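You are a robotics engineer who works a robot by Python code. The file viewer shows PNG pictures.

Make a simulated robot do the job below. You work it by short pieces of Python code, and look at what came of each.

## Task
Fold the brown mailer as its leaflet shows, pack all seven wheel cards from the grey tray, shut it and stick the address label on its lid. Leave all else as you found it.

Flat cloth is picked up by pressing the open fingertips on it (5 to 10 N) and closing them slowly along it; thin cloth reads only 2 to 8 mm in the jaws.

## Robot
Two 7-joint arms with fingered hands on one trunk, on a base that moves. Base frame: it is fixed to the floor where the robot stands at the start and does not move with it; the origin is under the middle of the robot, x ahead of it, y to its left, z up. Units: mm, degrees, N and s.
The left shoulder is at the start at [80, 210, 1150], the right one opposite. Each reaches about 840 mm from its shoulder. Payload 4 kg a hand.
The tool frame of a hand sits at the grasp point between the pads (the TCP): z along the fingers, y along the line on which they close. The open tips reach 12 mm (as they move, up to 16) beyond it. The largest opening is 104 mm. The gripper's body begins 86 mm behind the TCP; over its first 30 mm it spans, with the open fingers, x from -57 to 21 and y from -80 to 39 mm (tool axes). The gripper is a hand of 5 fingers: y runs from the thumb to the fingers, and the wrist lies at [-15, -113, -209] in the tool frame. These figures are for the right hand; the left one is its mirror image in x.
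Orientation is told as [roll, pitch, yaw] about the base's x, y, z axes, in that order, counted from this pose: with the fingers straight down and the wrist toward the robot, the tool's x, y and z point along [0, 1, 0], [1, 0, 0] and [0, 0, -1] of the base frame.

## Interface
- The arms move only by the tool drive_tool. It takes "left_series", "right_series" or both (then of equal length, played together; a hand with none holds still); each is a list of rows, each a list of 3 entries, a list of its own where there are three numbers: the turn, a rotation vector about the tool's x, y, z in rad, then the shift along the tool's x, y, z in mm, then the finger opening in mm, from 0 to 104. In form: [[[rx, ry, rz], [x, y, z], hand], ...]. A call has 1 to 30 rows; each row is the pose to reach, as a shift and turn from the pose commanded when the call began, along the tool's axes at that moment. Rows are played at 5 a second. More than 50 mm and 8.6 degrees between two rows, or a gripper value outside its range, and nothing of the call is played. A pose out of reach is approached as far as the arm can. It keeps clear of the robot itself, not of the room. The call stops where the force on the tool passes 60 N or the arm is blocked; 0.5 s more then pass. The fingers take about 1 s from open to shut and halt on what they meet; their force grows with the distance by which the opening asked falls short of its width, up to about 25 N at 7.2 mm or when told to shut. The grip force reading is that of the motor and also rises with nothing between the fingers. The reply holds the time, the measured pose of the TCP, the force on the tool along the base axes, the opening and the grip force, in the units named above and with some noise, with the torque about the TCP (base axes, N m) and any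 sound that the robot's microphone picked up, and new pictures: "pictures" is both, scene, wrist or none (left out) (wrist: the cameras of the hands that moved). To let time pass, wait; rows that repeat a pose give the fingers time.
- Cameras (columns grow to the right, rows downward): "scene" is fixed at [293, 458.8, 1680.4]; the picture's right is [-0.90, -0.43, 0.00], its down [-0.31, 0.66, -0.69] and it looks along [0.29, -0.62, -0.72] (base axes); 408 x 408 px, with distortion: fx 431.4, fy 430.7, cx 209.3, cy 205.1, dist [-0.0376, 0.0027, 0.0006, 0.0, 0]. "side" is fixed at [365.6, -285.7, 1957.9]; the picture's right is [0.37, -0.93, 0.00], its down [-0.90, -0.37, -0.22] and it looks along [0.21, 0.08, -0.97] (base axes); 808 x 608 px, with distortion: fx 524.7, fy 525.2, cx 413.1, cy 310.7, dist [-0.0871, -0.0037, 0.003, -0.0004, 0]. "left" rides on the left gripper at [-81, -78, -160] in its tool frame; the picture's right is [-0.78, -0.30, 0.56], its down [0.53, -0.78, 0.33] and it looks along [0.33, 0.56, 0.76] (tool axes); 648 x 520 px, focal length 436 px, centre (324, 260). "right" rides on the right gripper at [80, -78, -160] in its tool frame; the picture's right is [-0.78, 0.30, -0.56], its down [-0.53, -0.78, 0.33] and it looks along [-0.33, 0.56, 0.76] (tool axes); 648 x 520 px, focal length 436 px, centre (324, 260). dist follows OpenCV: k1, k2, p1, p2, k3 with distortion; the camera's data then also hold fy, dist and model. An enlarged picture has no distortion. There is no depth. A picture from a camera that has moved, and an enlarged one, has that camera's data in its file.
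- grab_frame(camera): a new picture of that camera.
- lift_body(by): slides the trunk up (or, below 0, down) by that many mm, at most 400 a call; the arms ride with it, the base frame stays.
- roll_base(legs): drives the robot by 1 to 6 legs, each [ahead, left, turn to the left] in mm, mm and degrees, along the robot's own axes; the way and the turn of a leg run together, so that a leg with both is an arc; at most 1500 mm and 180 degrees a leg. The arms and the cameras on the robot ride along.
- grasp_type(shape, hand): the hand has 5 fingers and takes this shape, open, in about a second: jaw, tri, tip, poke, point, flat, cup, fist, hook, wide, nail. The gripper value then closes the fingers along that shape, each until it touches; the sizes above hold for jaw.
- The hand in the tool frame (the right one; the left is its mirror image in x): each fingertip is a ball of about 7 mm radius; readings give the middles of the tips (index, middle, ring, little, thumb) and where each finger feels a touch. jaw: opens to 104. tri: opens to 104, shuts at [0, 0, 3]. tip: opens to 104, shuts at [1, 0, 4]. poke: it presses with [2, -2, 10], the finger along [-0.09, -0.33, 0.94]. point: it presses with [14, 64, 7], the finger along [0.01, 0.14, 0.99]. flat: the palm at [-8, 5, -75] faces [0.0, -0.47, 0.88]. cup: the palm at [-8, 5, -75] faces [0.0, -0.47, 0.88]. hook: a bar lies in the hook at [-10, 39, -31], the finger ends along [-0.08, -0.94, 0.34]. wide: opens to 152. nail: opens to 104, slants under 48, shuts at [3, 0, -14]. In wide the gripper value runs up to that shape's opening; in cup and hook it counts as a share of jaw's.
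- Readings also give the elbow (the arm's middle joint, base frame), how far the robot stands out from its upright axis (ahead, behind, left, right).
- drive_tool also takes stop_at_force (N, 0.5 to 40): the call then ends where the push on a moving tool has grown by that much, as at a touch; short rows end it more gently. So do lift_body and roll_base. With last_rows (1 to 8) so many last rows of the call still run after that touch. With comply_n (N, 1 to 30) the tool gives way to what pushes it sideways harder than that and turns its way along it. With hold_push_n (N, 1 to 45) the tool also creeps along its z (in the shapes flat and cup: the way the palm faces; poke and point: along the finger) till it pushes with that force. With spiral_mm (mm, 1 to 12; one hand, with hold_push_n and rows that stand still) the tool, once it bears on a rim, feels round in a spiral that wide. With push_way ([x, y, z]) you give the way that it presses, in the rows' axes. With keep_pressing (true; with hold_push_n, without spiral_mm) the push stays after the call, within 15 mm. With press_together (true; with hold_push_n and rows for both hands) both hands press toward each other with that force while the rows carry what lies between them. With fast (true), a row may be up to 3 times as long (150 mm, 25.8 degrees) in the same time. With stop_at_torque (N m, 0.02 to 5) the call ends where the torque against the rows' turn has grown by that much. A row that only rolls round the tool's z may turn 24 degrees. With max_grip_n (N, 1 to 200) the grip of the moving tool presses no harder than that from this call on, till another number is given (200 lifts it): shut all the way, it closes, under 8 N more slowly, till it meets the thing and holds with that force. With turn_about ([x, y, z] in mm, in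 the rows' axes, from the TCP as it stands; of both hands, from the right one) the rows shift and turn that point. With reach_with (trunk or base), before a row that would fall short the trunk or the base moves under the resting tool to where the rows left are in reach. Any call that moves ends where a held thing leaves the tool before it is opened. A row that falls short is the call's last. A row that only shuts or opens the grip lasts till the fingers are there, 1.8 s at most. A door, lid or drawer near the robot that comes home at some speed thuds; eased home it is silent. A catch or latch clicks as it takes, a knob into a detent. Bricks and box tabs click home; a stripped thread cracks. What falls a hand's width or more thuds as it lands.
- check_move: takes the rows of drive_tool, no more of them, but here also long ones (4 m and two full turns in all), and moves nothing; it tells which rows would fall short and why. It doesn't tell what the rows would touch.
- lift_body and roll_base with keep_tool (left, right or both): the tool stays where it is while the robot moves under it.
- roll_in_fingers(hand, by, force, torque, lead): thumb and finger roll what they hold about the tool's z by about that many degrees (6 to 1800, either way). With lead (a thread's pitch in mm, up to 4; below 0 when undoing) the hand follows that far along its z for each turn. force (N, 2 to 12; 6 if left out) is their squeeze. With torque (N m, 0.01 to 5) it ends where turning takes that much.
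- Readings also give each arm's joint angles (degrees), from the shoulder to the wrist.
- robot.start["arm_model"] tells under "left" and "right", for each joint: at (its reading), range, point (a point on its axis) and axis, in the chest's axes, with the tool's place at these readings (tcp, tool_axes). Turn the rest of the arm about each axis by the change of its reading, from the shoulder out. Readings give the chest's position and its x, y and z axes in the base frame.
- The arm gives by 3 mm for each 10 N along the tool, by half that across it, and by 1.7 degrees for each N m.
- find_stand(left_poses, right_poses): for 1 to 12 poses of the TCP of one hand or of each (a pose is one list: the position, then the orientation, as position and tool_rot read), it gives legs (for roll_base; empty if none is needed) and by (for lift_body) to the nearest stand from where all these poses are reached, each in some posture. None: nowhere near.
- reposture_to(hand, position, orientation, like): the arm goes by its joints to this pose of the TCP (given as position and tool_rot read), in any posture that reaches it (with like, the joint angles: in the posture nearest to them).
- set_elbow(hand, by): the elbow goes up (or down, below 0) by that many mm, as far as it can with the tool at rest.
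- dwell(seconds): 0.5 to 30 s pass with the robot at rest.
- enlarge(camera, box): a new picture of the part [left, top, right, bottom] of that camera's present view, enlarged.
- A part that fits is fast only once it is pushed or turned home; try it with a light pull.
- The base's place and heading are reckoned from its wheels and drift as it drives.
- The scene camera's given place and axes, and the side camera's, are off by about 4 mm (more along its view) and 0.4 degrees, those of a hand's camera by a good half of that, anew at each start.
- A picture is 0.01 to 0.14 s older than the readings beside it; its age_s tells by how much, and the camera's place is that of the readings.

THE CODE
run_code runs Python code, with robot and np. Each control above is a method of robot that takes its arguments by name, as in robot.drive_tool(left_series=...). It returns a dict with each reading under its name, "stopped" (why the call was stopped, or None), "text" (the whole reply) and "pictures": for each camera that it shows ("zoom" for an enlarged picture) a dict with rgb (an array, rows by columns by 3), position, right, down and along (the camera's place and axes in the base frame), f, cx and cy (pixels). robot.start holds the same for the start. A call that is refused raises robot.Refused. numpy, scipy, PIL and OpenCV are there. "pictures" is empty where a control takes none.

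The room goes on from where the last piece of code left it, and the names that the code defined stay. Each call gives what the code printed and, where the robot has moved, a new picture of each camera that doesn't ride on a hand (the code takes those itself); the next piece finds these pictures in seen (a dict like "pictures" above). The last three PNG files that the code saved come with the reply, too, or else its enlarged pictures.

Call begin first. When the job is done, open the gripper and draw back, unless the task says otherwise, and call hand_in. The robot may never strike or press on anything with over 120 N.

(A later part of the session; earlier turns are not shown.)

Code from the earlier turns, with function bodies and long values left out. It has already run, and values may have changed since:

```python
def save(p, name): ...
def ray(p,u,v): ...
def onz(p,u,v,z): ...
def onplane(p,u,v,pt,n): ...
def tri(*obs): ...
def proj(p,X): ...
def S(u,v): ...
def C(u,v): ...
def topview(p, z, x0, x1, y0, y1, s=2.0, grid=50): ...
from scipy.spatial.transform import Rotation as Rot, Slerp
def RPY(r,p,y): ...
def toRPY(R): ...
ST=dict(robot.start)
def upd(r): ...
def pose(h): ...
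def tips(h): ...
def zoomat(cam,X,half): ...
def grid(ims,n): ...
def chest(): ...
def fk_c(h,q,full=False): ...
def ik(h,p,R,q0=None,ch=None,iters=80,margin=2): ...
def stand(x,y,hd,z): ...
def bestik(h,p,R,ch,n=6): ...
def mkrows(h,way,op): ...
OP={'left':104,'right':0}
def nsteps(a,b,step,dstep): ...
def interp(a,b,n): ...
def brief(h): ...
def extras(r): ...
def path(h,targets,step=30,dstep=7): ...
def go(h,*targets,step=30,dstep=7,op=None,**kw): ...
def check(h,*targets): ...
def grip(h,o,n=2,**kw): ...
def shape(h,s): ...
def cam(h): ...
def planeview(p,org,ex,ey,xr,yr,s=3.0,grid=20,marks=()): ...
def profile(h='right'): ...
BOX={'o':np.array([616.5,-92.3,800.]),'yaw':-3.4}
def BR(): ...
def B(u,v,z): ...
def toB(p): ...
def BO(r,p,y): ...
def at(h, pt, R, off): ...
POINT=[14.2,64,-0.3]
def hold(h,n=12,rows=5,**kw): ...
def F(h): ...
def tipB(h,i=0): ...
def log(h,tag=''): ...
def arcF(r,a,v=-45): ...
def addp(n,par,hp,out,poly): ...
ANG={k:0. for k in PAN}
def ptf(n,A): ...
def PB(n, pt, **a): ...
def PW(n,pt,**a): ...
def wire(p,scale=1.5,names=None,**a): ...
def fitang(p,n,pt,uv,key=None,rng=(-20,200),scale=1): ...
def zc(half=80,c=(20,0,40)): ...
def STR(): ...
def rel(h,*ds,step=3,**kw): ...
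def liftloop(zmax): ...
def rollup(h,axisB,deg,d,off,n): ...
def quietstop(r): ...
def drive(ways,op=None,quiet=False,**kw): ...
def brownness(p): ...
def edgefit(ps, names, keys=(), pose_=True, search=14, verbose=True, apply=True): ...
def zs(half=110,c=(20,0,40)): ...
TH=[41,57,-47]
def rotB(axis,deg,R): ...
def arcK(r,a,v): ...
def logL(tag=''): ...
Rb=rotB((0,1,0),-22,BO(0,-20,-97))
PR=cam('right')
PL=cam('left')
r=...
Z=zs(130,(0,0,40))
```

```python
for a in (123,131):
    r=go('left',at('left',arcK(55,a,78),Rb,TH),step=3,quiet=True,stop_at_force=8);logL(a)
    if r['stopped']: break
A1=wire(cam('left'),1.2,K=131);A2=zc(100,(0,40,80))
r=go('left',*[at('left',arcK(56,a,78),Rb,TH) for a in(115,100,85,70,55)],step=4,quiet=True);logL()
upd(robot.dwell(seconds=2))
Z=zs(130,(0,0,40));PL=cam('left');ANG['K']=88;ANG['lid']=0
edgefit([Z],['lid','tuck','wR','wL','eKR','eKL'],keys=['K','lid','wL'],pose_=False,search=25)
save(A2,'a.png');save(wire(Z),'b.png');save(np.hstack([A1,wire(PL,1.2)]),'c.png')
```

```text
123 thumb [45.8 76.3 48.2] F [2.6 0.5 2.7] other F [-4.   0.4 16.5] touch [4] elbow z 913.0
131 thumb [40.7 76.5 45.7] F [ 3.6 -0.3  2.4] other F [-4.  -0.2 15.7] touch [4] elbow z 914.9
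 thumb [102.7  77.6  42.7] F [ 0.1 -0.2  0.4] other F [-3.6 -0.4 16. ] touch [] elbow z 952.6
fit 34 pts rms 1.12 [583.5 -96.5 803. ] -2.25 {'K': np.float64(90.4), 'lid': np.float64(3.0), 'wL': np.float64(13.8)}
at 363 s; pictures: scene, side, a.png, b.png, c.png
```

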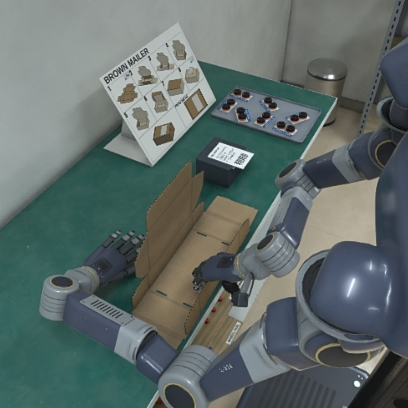

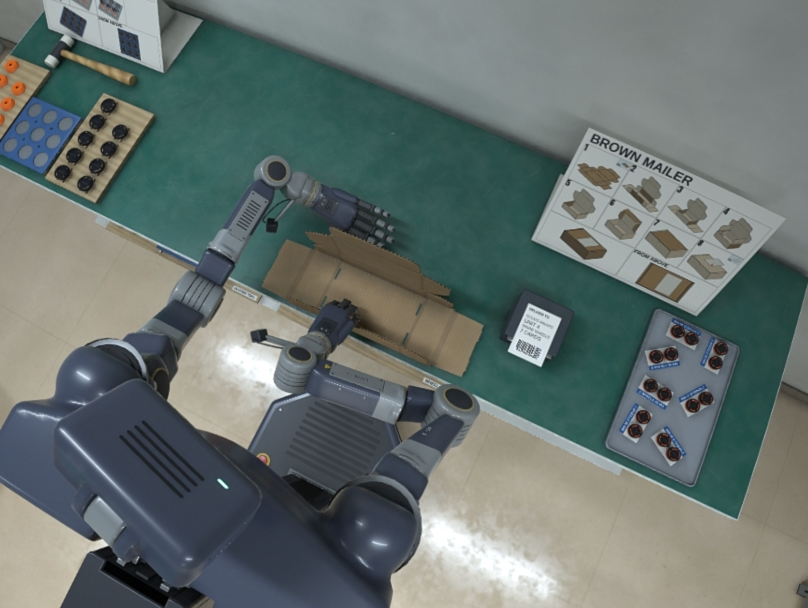

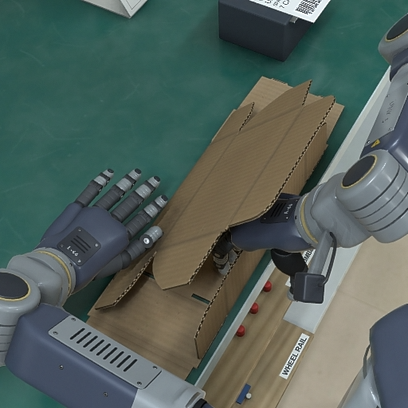

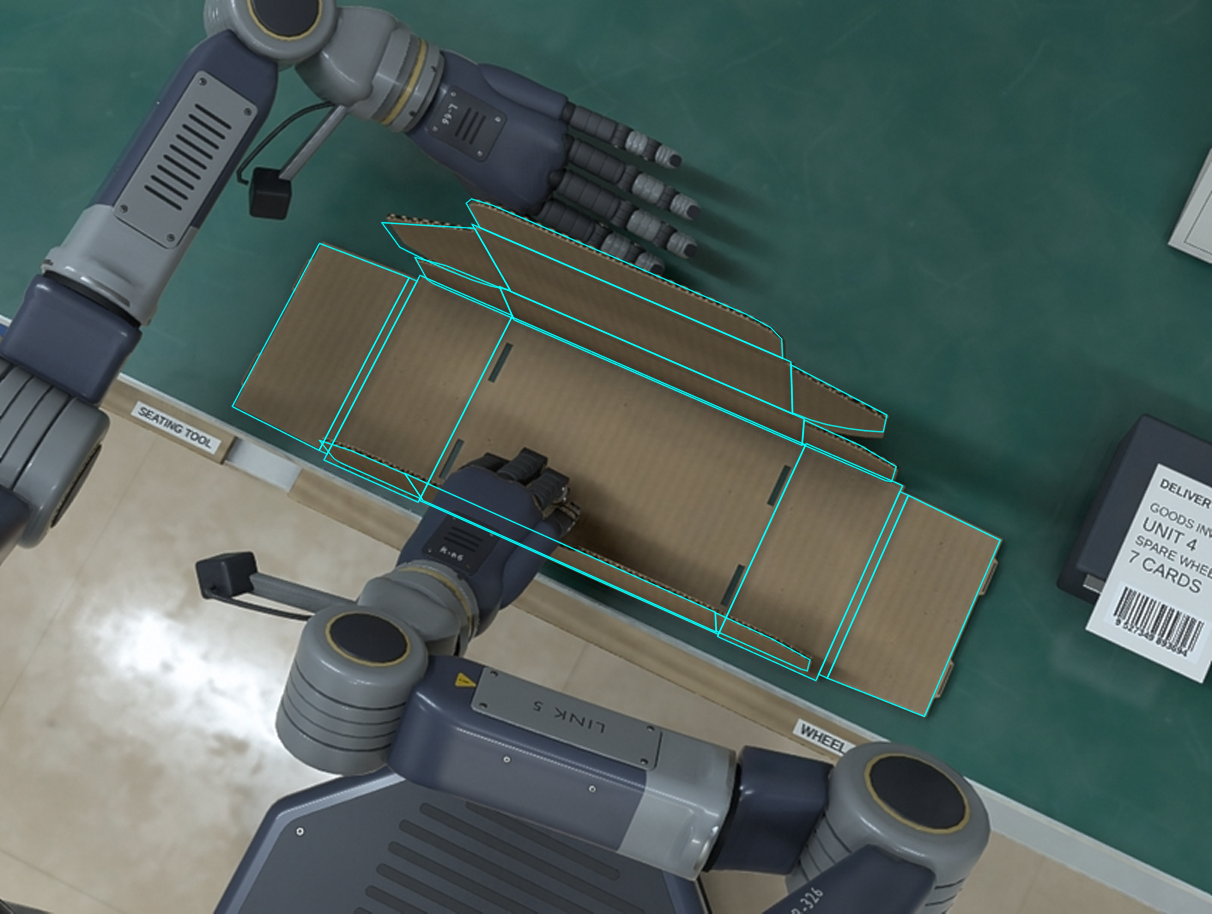

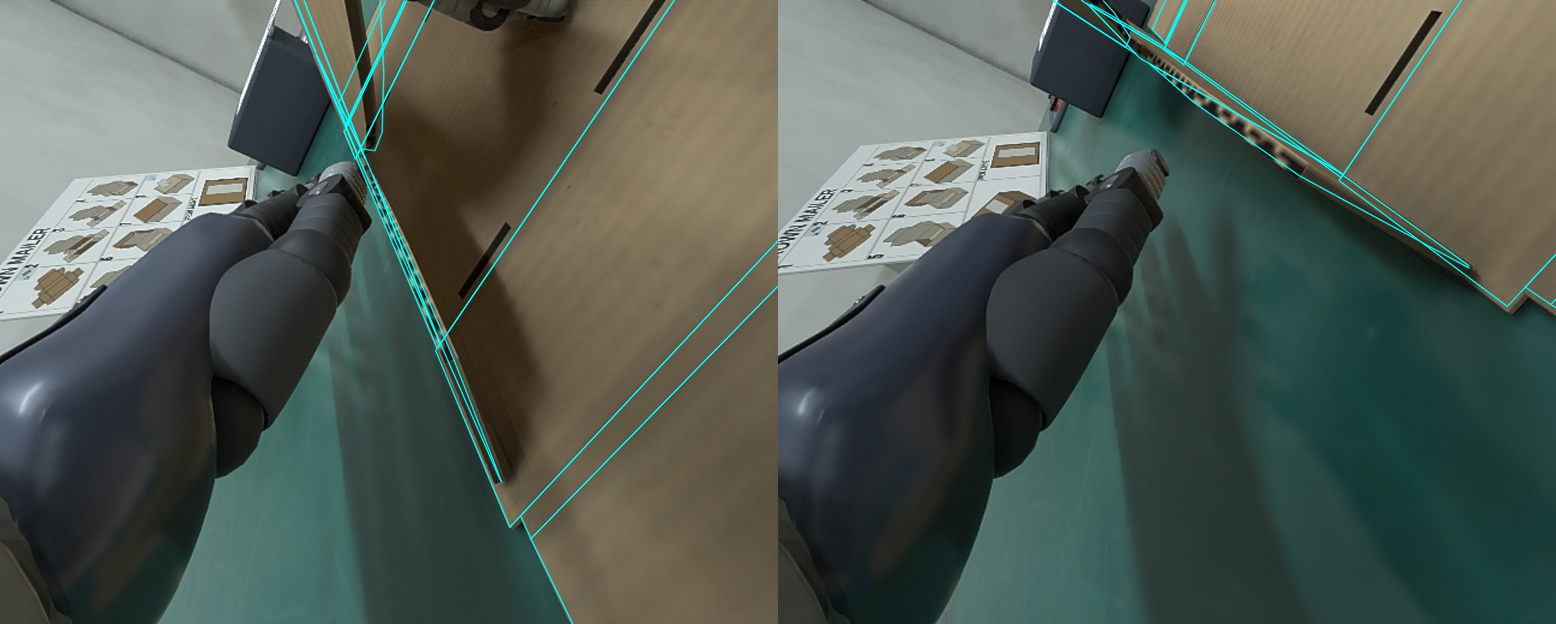

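```python
go('left',at('left',B(115,230,60),Rb,TH),step=20,quiet=True)
shape('left','point')
def earpt(k,s,phi,r=48,z=28,gap=9):
    # k=+1 back, -1 front ; s=+1 left, -1 right
    a=np.radians(phi);u0=69.5 if k>0 else -69
    return B(u0+k*(-r*np.sin(a)+gap*np.cos(a)),s*(106+r*np.cos(a)+gap*np.sin(a)),z)
def earpose(h,k,phi,**kw):
    s=1 if h=='left' else -1
    yaw=np.interp(phi,[0,60,90,128],[100,85,65,45]) if k>0 else np.interp(phi,[0,60,128],[70,75,80])
    return at(h,earpt(k,s,phi,**kw),BO(0,-22,-s*yaw),POINT)
print(check('left',*[earpose('left',1,a) for a in(-15,0,30,60,90,128)]))
go('left',at('left',B(95,200,40),BO(0,-22,-100),POINT),earpose('left',1,-15),step=15,quiet=True);log('left')
for a in (10,35,60,90,110,126):
    r=go('left',*[earpose('left',1,b) for b in (a-12,a)],step=5,dstep=3,quiet=True,stop_at_force=6);log('left',a)
    if r['stopped']: break
A1=wire(cam('left'),1.2,eKL=126)
go('left',*[earpose('left',1,b) for b in (110,90,70)],earpose('left',1,60,gap=30),step=6,quiet=True)
save(np.hstack([A1,wire(cam('left'),1.2,eKL=87)]),'c.png');save(wire(zs(90,(0,40,40)),eKL=87),'b.png')
```

```text
every row is in reach
left fingertips at the last pose, as now bent (base frame): [[616.0, -16.0, 832.0], [573.0, 65.0, 852.0], [581.0, 78.0, 854.0], [590.0, 88.0, 859.0], [585.0, 11.0, 844.0]]
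 tip [ 91.7 151.   26.5] F [-0.2 -1.  -0.1] other F [-2.3 -1.3 15.7] touch []
10 tip [ 70.8 158.1  27.2] F [0.1 0.5 0.7] other F [-3.4 -1.  15.3] touch [0]
35 tip [ 52.4 152.   26.7] F [2.  1.1 0.5] other F [-2.9 -1.6 14.8] touch [0]
60 tip [ 30.8 137.   27.8] F [0.6 0.7 1.1] other F [-3.2 -2.2 15.4] touch [0]
90 tip [ 21.1 116.7  27.5] F [-0.3  1.3  0.5] other F [-3.9 -1.4 14.9] touch [0]
110 tip [ 20.9 100.4  23. ] F [0.4 0.4 0.6] other F [-3.5 -0.2 15.3] touch [0]
126 tip [24.7 85.3 27.9] F [-0.   0.5 -0.2] other F [-2.7 -0.9 15.5] touch [0]
at 384 s; pictures: scene, side, c.png, b.png
```

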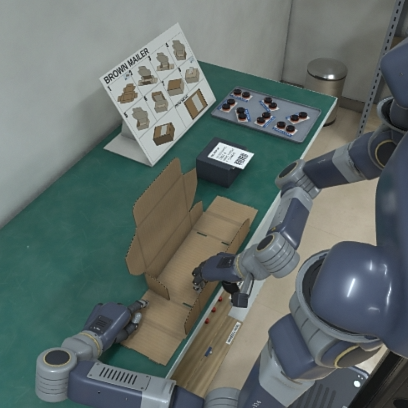

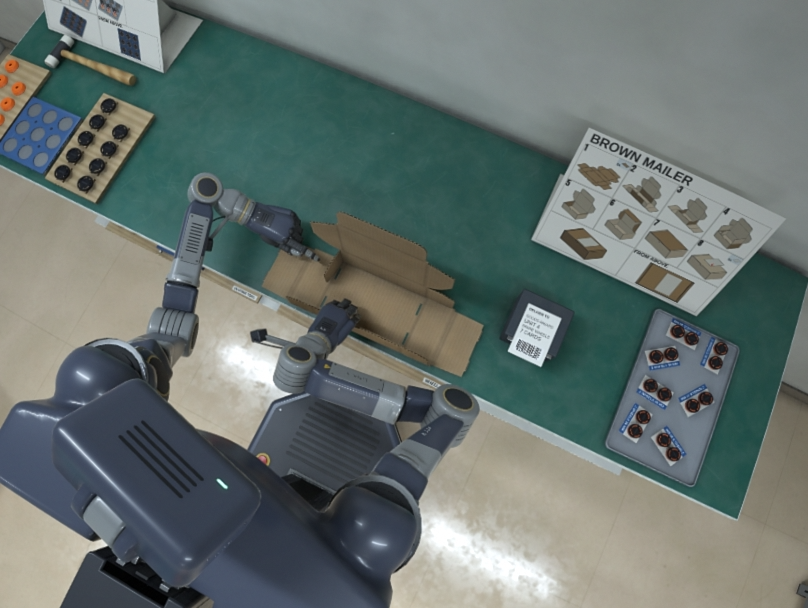

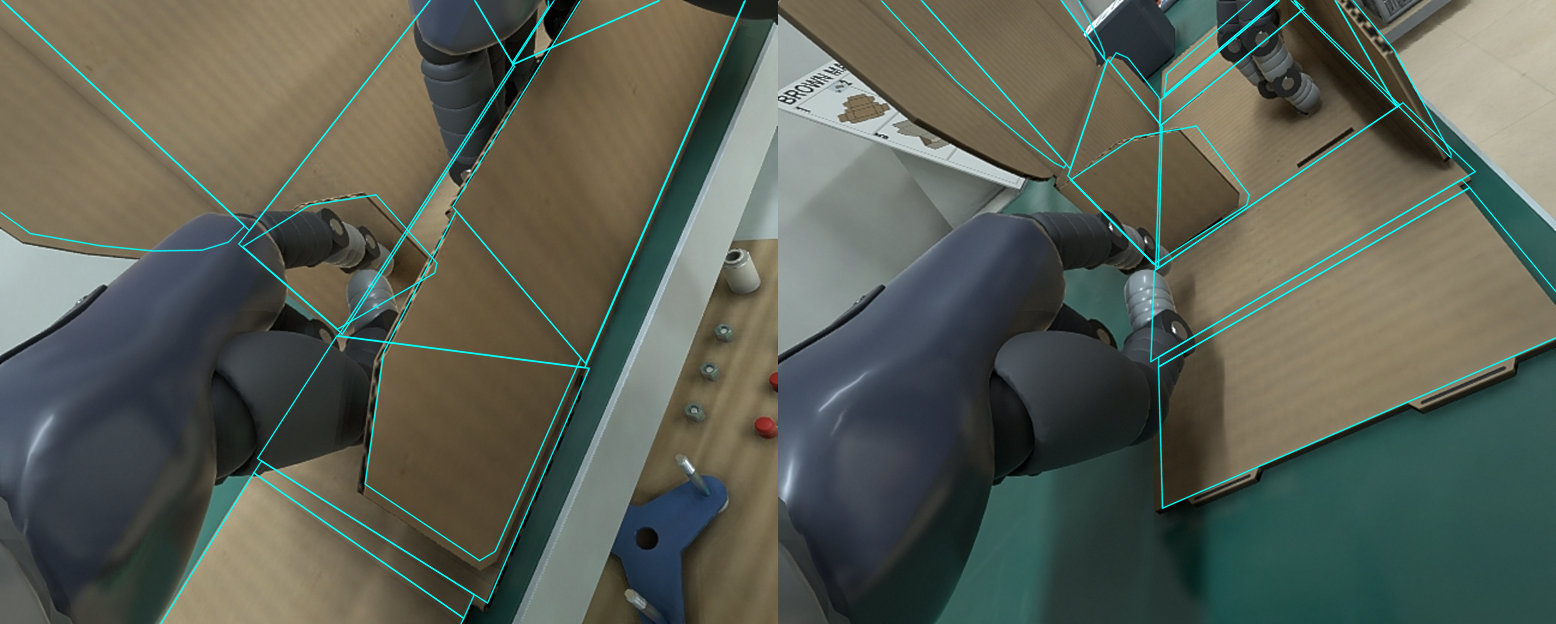

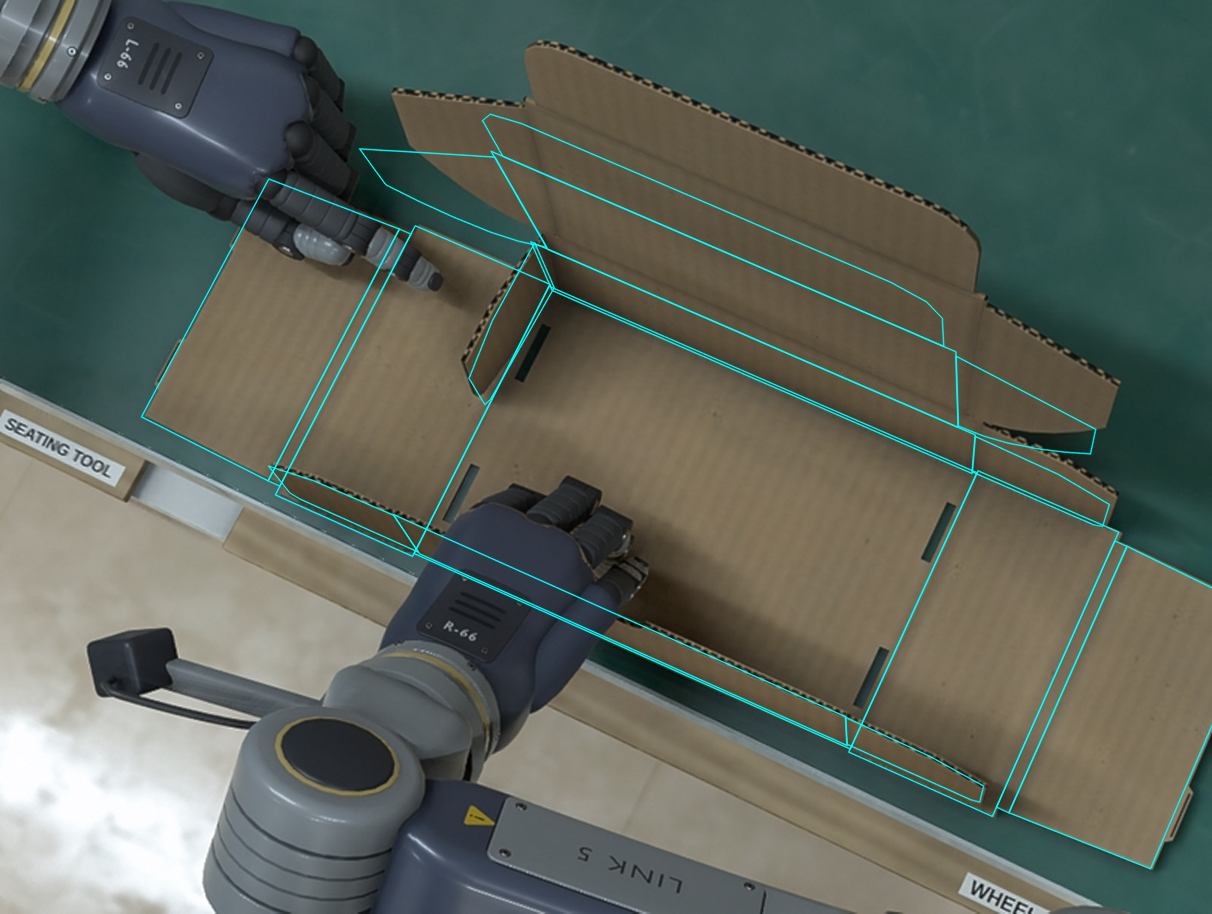

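```python
ANG['K']=85;ANG['lid']=-2;ANG['eKL']=84
Z=zs(130,(0,0,40));edgefit([Z],['lid','tuck','wR','wL','eKR'],keys=['K','lid','wL'],pose_=False,search=25)
print(check('left',*[earpose('left',-1,a) for a in(-15,0,30,60,90,128)]))
go('left',at('left',B(20,215,45),BO(0,-22,-80),POINT),at('left',B(-92,210,45),BO(0,-22,-70),POINT),earpose('left',-1,-15),step=15,quiet=True);log('left')
for a in (10,35,60,90,110,128):
    r=go('left',*[earpose('left',-1,b) for b in (a-12,a)],step=5,dstep=3,quiet=True,stop_at_force=6);log('left',a)
    if r['stopped']: break
A1=wire(cam('left'),1.2,eFL=128)
go('left',*[earpose('left',-1,b) for b in (110,90,70)],earpose('left',-1,70,gap=50),step=6,quiet=True)
ANG['eFL']=86
save(np.hstack([A1,wire(cam('left'),1.2)]),'c.png');save(wire(zs(90,(0,40,40))),'b.png');save(wire(cam('right')),'a.png')
```

```text
fit 71 pts rms 1.38 [583.5 -96.5 803. ] -2.25 {'K': np.float64(84.7), 'lid': np.float64(0.9), 'wL': np.float64(8.2)}
every row is in reach
left fingertips at the last pose, as now bent (base frame): [[560.0, -11.0, 831.0], [572.0, 78.0, 858.0], [587.0, 85.0, 862.0], [598.0, 88.0, 866.0], [551.0, 28.0, 844.0]]
 tip [-93.7 151.4  28.9] F [-0.1 -0.   0.1] other F [-3.  -1.5 15.6] touch []
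10 tip [-69.  154.7  26.8] F [-0.2 -0.9  0.1] other F [-2.  -1.5 14.5] touch [0]
35 tip [-48.1 154.   26.4] F [-1.7  0.6 -0.8] other F [-2.1 -1.2 14.6] touch [0]
60 tip [-31.8 137.7  25.9] F [-0.6  0.7  0. ] other F [-2.3 -0.1 16.2] touch [0]
90 tip [-20.6 117.3  24.9] F [-0.   1.2  0.6] other F [-2.4 -1.1 15.8] touch [0]
110 tip [-19.6  97.2  27.8] F [-0.   1.1  0. ] other F [-2.4 -1.2 17.2] touch [0]
128 tip [-27.   85.8  27.6] F [-0.6  1.5  0. ] other F [-2.1 -2.3 16.1] touch [0]
at 403 s; pictures: scene, side, c.png, b.png, a.png
```

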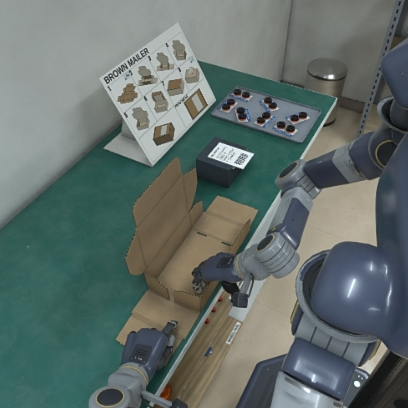

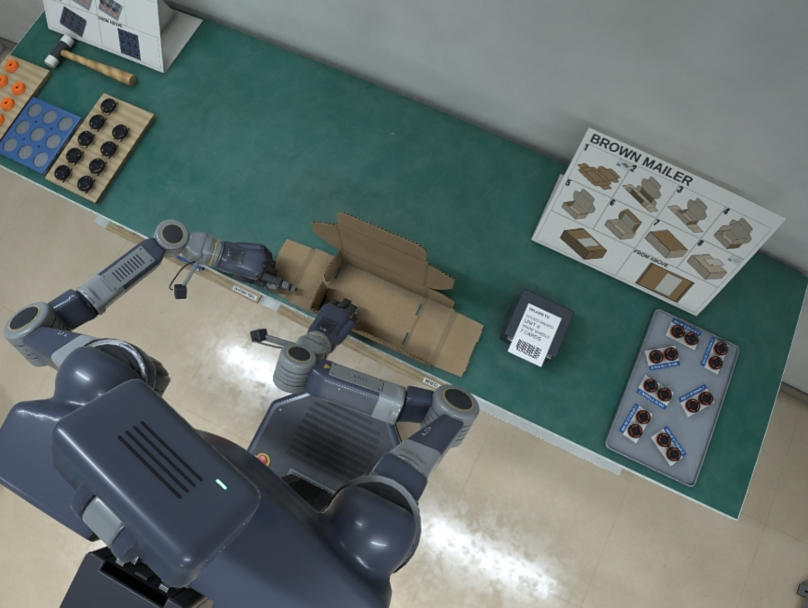

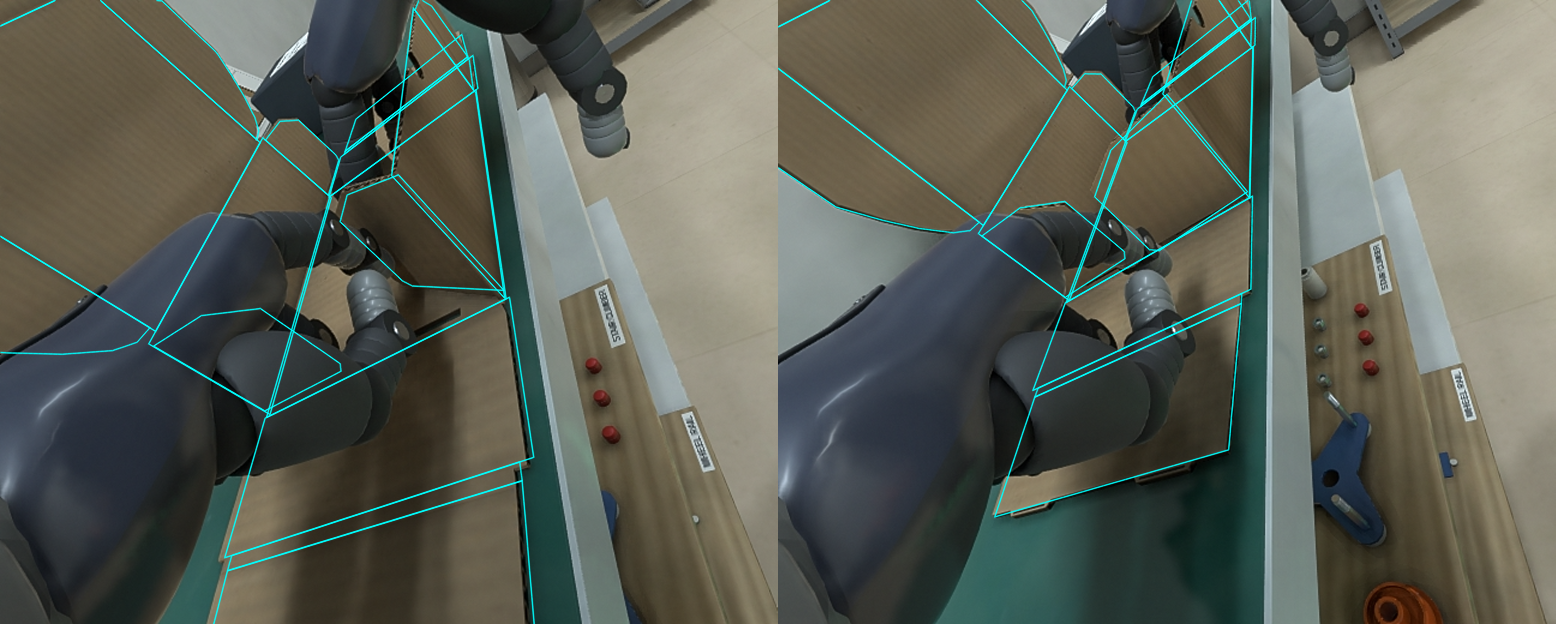

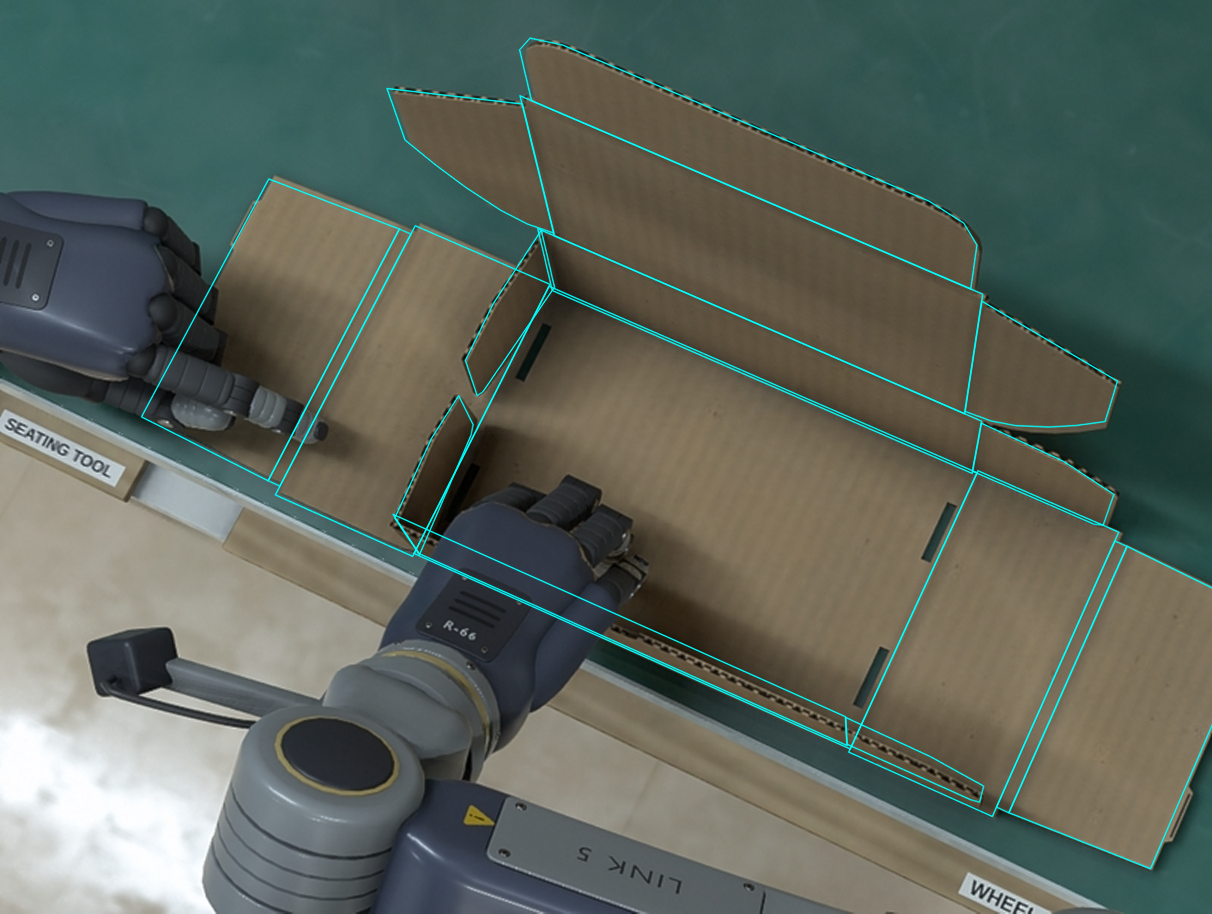

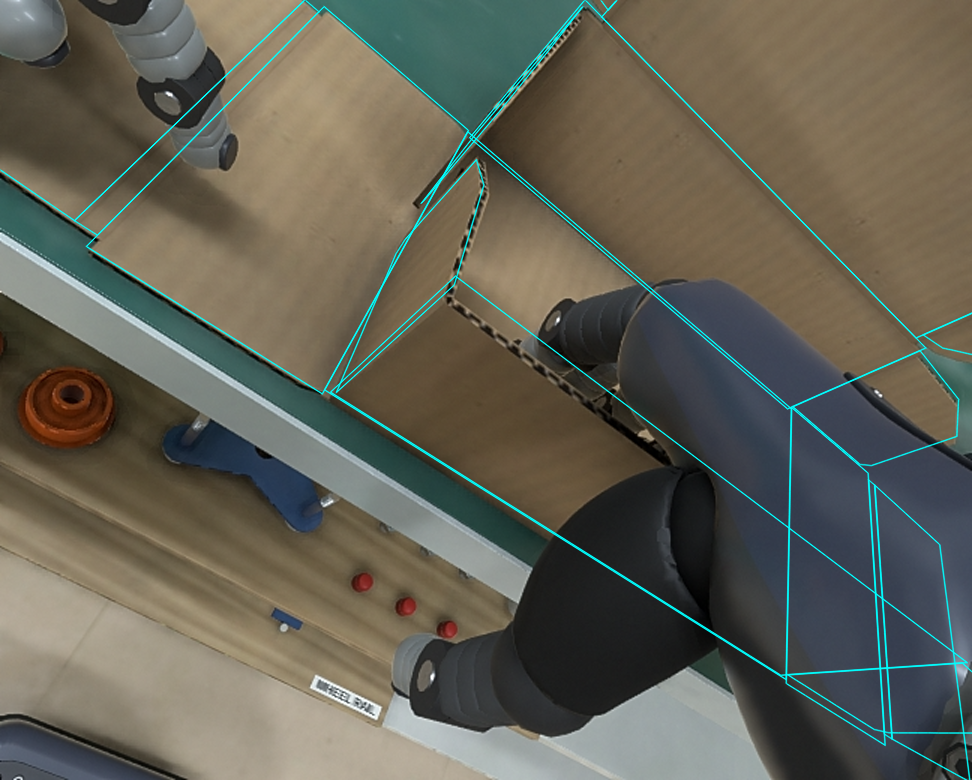

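```python
ANG['F']=88
go('left',at('left',B(-20,200,130),BO(0,-10,-80),POINT),step=20,quiet=True)
shape('left','jaw');OP['left']=90
rel('right',(0,0,125),step=15,quiet=True)
go('right',(B(-110,-230,150),BO(0,0,50)),quiet=True)
shape('right','point')
go('left',(B(-12,60,130),BO(0,0,-90)),(B(-12,22,110),BO(0,-1,-90)),quiet=True)
go('left',(B(-12,22,16),BO(0,-1,-90)),step=8,quiet=True,stop_at_force=4)
hold('left',14,rows=6,quiet=True);print(brief('left'))
def earpose(h,k,phi,**kw):
    s=1 if h=='left' else -1
    yaw=np.interp(phi,[0,60,90,128],[100,82,62,50]) if k>0 else np.interp(phi,[0,60,128],[70,72,75])
    return at(h,earpt(k,s,phi,**kw),BO(0,-4 if k>0 else -15,-s*yaw),POINT)
print(check('right',at('right',B(0,-200,60),BO(0,-4,90),POINT),at('right',B(100,-195,50),BO(0,-4,100),POINT),*[earpose('right',1,a) for a in(-15,0,30,60,90,128)]))
go('right',at('right',B(-20,-205,90),BO(0,-4,80),POINT),at('right',B(20,-200,50),BO(0,-4,95),POINT));print(ST['right_elbow'])
Z=zs(130,(0,-60,40));save(wire(Z),'b.png');save(wire(cam('right')),'a.png');save(zc(90,(20,-200,60)),'c.png')
```

```text
left: p[572.4 -74.1 813.1] rpy[  0.4  -1.1 -92.3] F[-0.8  1.7 14. ] T[0.0, -0.06, -0.02] w89.9 g1.3 {'left_touch': [None, [7.6, 53.1, 11.8], None, None, [-2.5, -59.3, 9.1]]}
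every row is in reach
right fingertips at the last pose, as now bent (base frame): [[607.0, -182.0, 831.0], [575.0, -253.0, 883.0], [584.0, -266.0, 889.0], [592.0, -274.0, 893.0], [581.0, -205.0, 856.0]]
right: p[ 613.6 -361.8  848.5] rpy[ 0.1 -4.3 93.1] F[-0.1  1.1  0.3] T[0.02, 0.01, 0.0] w0.5 g0.0  err 1.8
    None ['left_still pressing with: 14', 'left_touch: [-, [7.6, 52.5, 10.7], -, -, [-2.5, -56.5, 9.1]]', "right joints allow a turn about the tool's z of: [70.0, -100.0]"]
[343.5, -546.0, 1088.1]
at 424 s; pictures: scene, side, b.png, a.png, c.png
```

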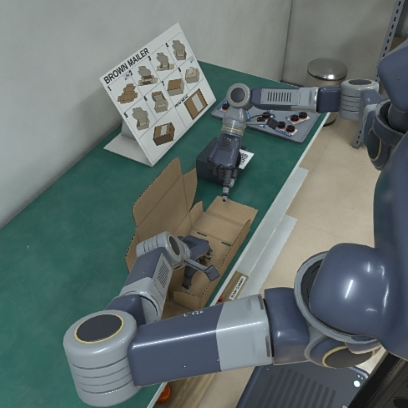

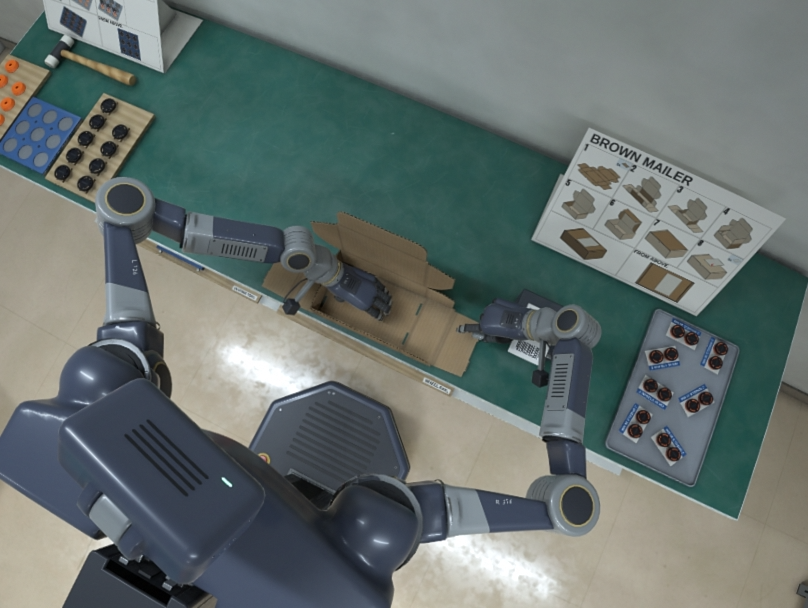

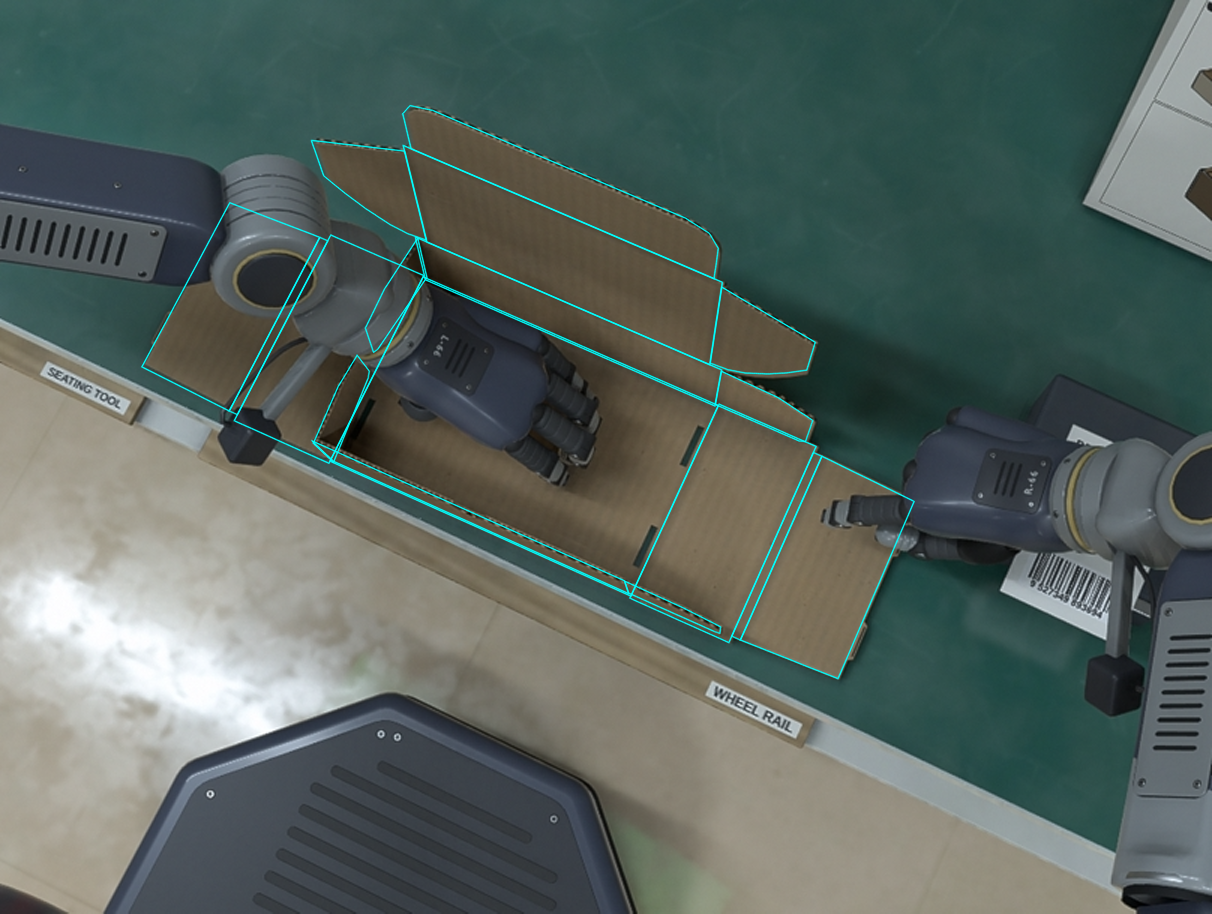

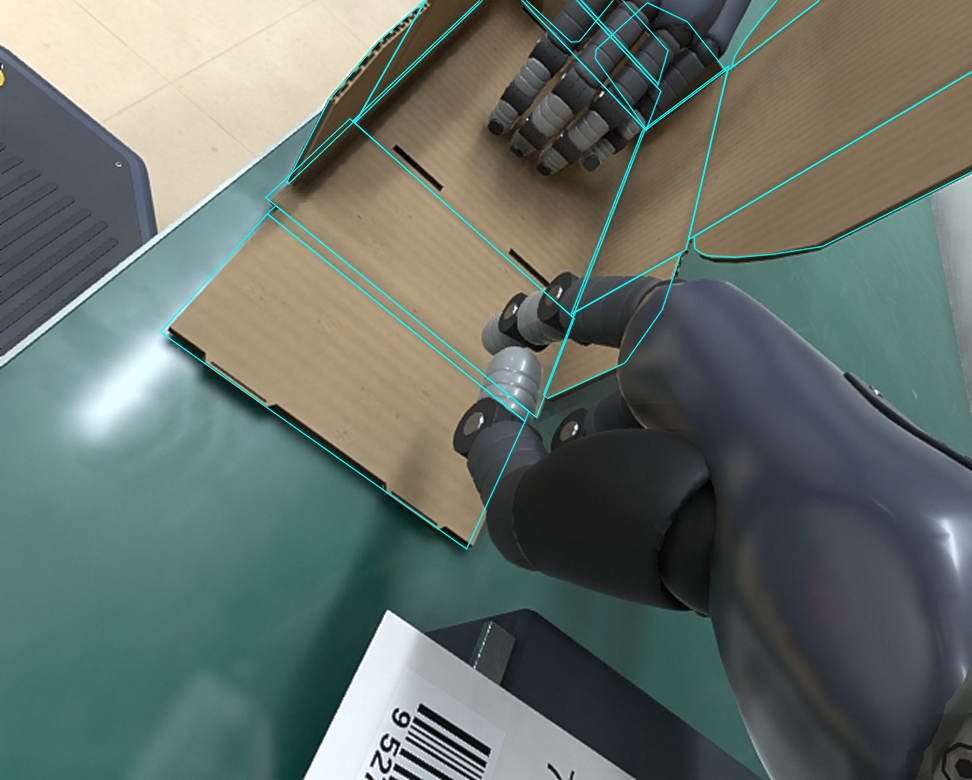

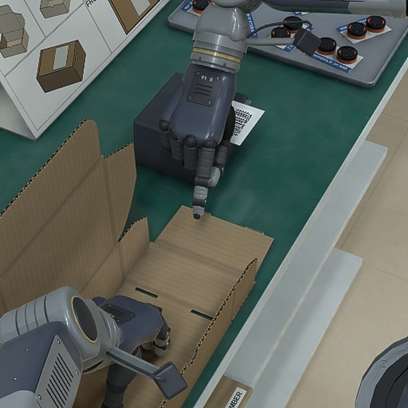

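```python
r=go('right',at('right',B(40,-187,50),BO(0,-3,95),POINT),at('right',B(100,-187,48),BO(0,-3,98),POINT),earpose('right',1,-18),step=8,quiet=True,stop_at_force=4);log('right')
assert not r['stopped']
for a in (10,35,60,90,110,128):
    r=go('right',*[earpose('right',1,b) for b in (a-12,a)],step=5,dstep=3,quiet=True,stop_at_force=6);log('right',a)
    if r['stopped']: break
A1=wire(cam('right'),1.2,eKR=128)
Rr=pose('right')[1]
go('right',*[at('right',earpt(1,-1,b),Rr,POINT) for b in (110,90,72)],at('right',B(15,-150,35),BO(0,-8,65),POINT),step=6,quiet=True)
ANG['eKR']=86
go('right',at('right',B(-5,-190,50),BO(0,-12,75),POINT),at('right',B(-92,-195,45),BO(0,-15,70),POINT),earpose('right',-1,-15),step=8,quiet=True,stop_at_force=4);log('right')
for a in (10,35,60,90,110,128):
    r=go('right',*[earpose('right',-1,b) for b in (a-12,a)],step=5,dstep=3,quiet=True,stop_at_force=6);log('right',a)
    if r['stopped']: break
go('right',*[earpose('right',-1,b) for b in (110,90,70)],earpose('right',-1,70,gap=45,z=45),step=6,quiet=True)
ANG['eFR']=86
save(np.hstack([A1,wire(cam('right'),1.2)]),'c.png');save(wire(zs(90,(0,-20,40))),'b.png');save(wire(cam('left')),'a.png')
```

```text
tip [  92.3 -149.    28.1] F [ 0.1  0.2 -0.4] other F [-1.8  0.5 11.9] touch []
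10 tip [  70.7 -155.9   26.2] F [-0.7  0.1 -0.9] other F [-0.8  1.1 13.4] touch [0]
35 tip [  50.8 -154.2   27.1] F [ 1.3 -0.3 -0.2] other F [-1.9  0.6 13.6] touch [0]
60 tip [  29.9 -139.2   29.7] F [0.7 0.1 0.4] other F [-1.4  1.2 12.2] touch [0]
90 tip [  24.1 -117.3   26.6] F [ 0.8 -1.   0.3] other F [-1.1  0.4 14.9] touch [0]
110 tip [ 19.8 -99.4  29.2] F [-0.8 -0.7 -0.8] other F [-0.8 -0.  15.1] touch [0]
128 tip [ 24.8 -85.9  28.8] F [-0.3 -1.   0.1] other F [-0.5  0.3 15.1] touch [0]
 tip [ -89.1 -150.4   26.6] F [-1.   0.5  0.2] other F [-1.7  0.  14.4] touch []
10 tip [ -68.9 -157.6   27.6] F [-1.5 -0.2 -0.1] other F [-1.3  0.2 14.7] touch [0]
35 tip [ -48.8 -152.1   25.3] F [-1.5 -0.2  0.1] other F [-1.4 -0.2 15.6] touch [0]
60 tip [ -30.8 -137.5   26.7] F [-0.7 -1.1  0.1] other F [-0.   0.1 14.6] touch [0]
90 tip [ -19.2 -116.6   29. ] F [-0.6 -1.5  0.6] other F [-1.1  0.7 14.9] touch [0]
110 tip [-22.9 -99.9  27.7] F [-0.1 -0.5  0.4] other F [-1.6  0.7 15.1] touch [0]
128 tip [-22.3 -83.6  27.9] F [ 0.3 -0.5  0.5] other F [-1.1  0.5 14.4] touch [0]
at 465 s; pictures: scene, side, c.png, b.png, a.png
```

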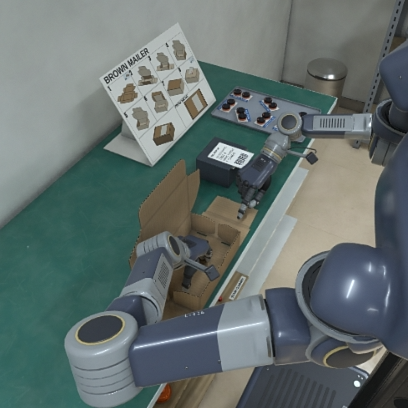

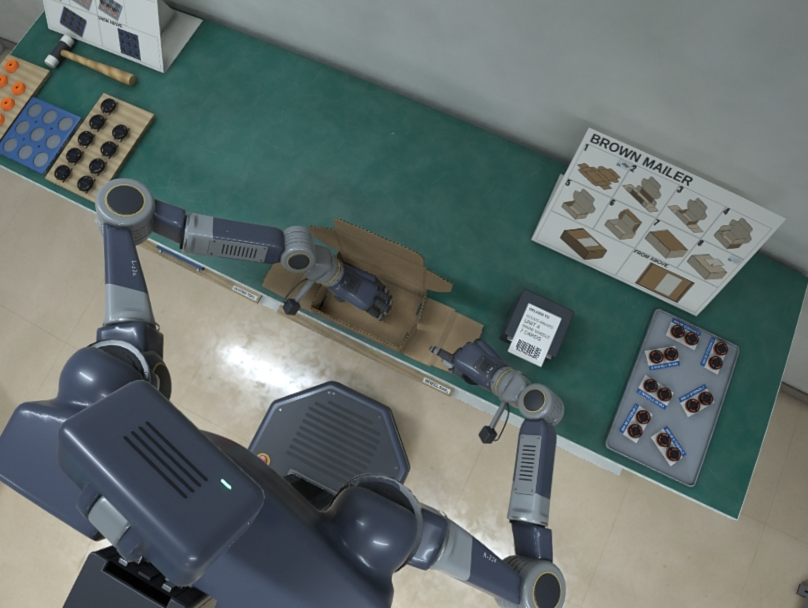

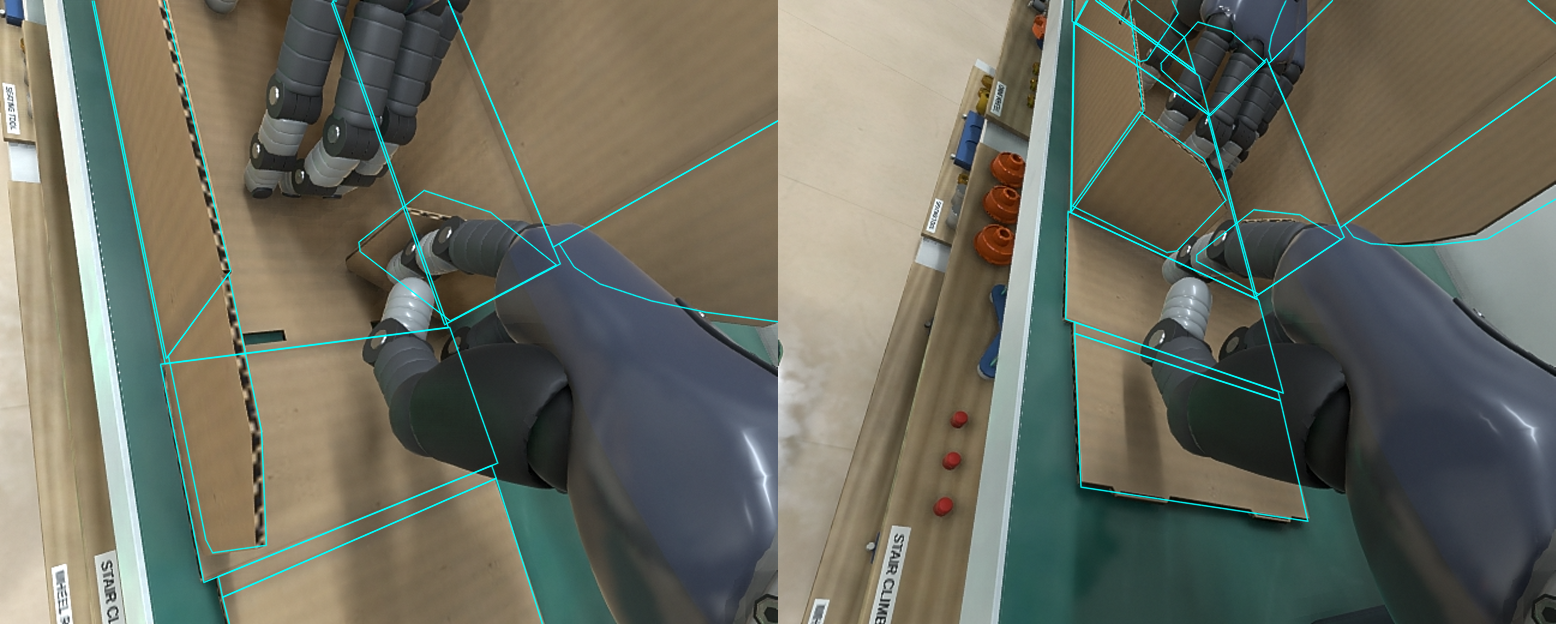

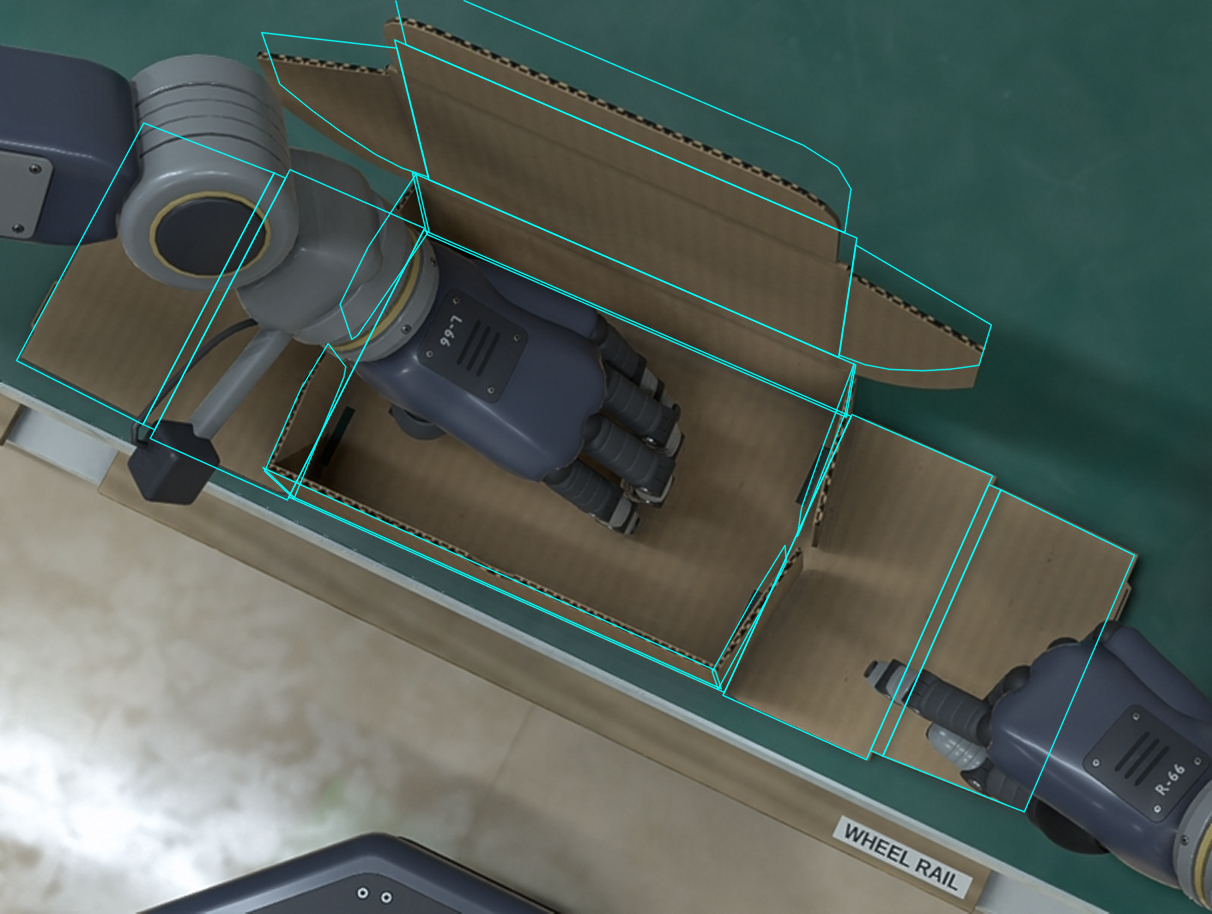

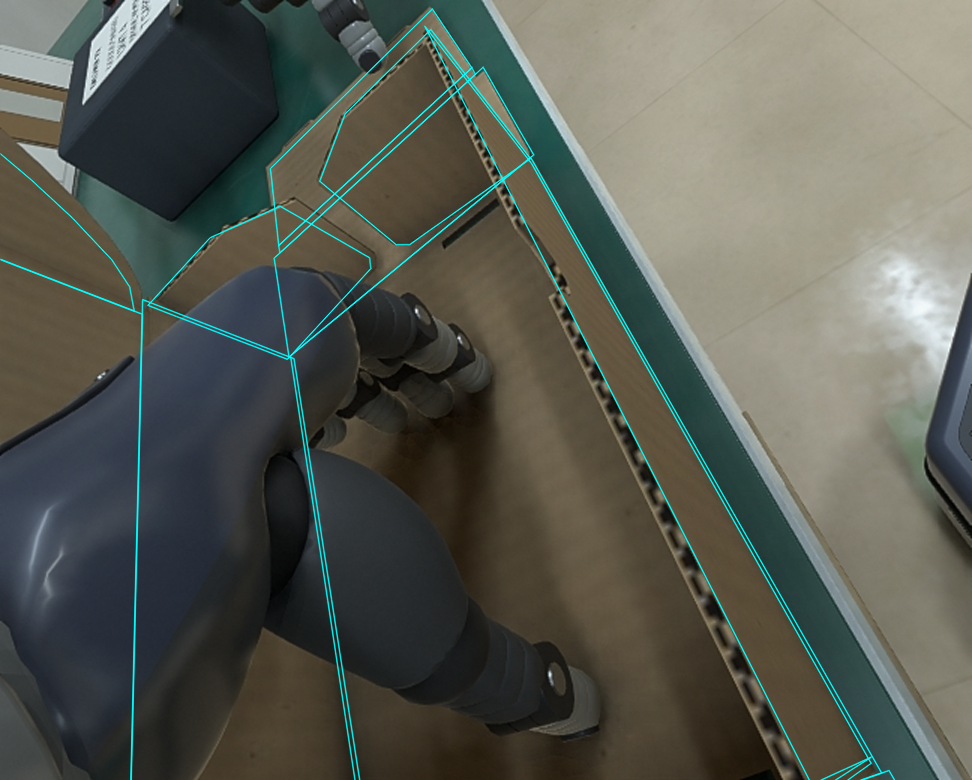

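```python
ANG.update(K=88,eKR=80,eFR=81,F=87.5)
go('right',at('right',B(-60,-230,90),BO(0,-15,60),POINT),quiet=True)
hold('left',6,rows=5,quiet=True)
p,R=pose('left');Rn=Rot.from_euler('z',-1.3,degrees=True).as_matrix()
tgt=(p+BR()@[-39,0,0],Rn@R)
r=drive({'left':interp((p,R),tgt,14)},hold_push_n=6,keep_pressing=True)
old=(BOX['o'].copy(),BOX['yaw'])
BOX['o']=BOX['o']+BR()@[-39,0,0];BOX['yaw']-=1.3
Z=zs(110,(0,-20,40));save(wire(Z),'b.png');save(wire(cam('right')),'a.png')
```

```text
left: p[535.1 -73.6 813.8] rpy[  0.3  -1.2 -93.5] F[ 2.3 -1.2  5.9] T[0.1, -0.05, -0.11] w88.0 g0.4 {'left_touch': [None, [7.7, 54.2, 12.0], None, None, [0.1, -59.7, 8.8]]} err 1.7
    None ['left_still pressing with: 6', 'left_touch: [-, [7.7, 54.2, 12.0], -, -, [0.1, -59.7, 8.8]]', "left joints allow a turn about the tool's z of: [160.0, 0.0]"]
at 471 s; pictures: scene, side, b.png, a.png
```

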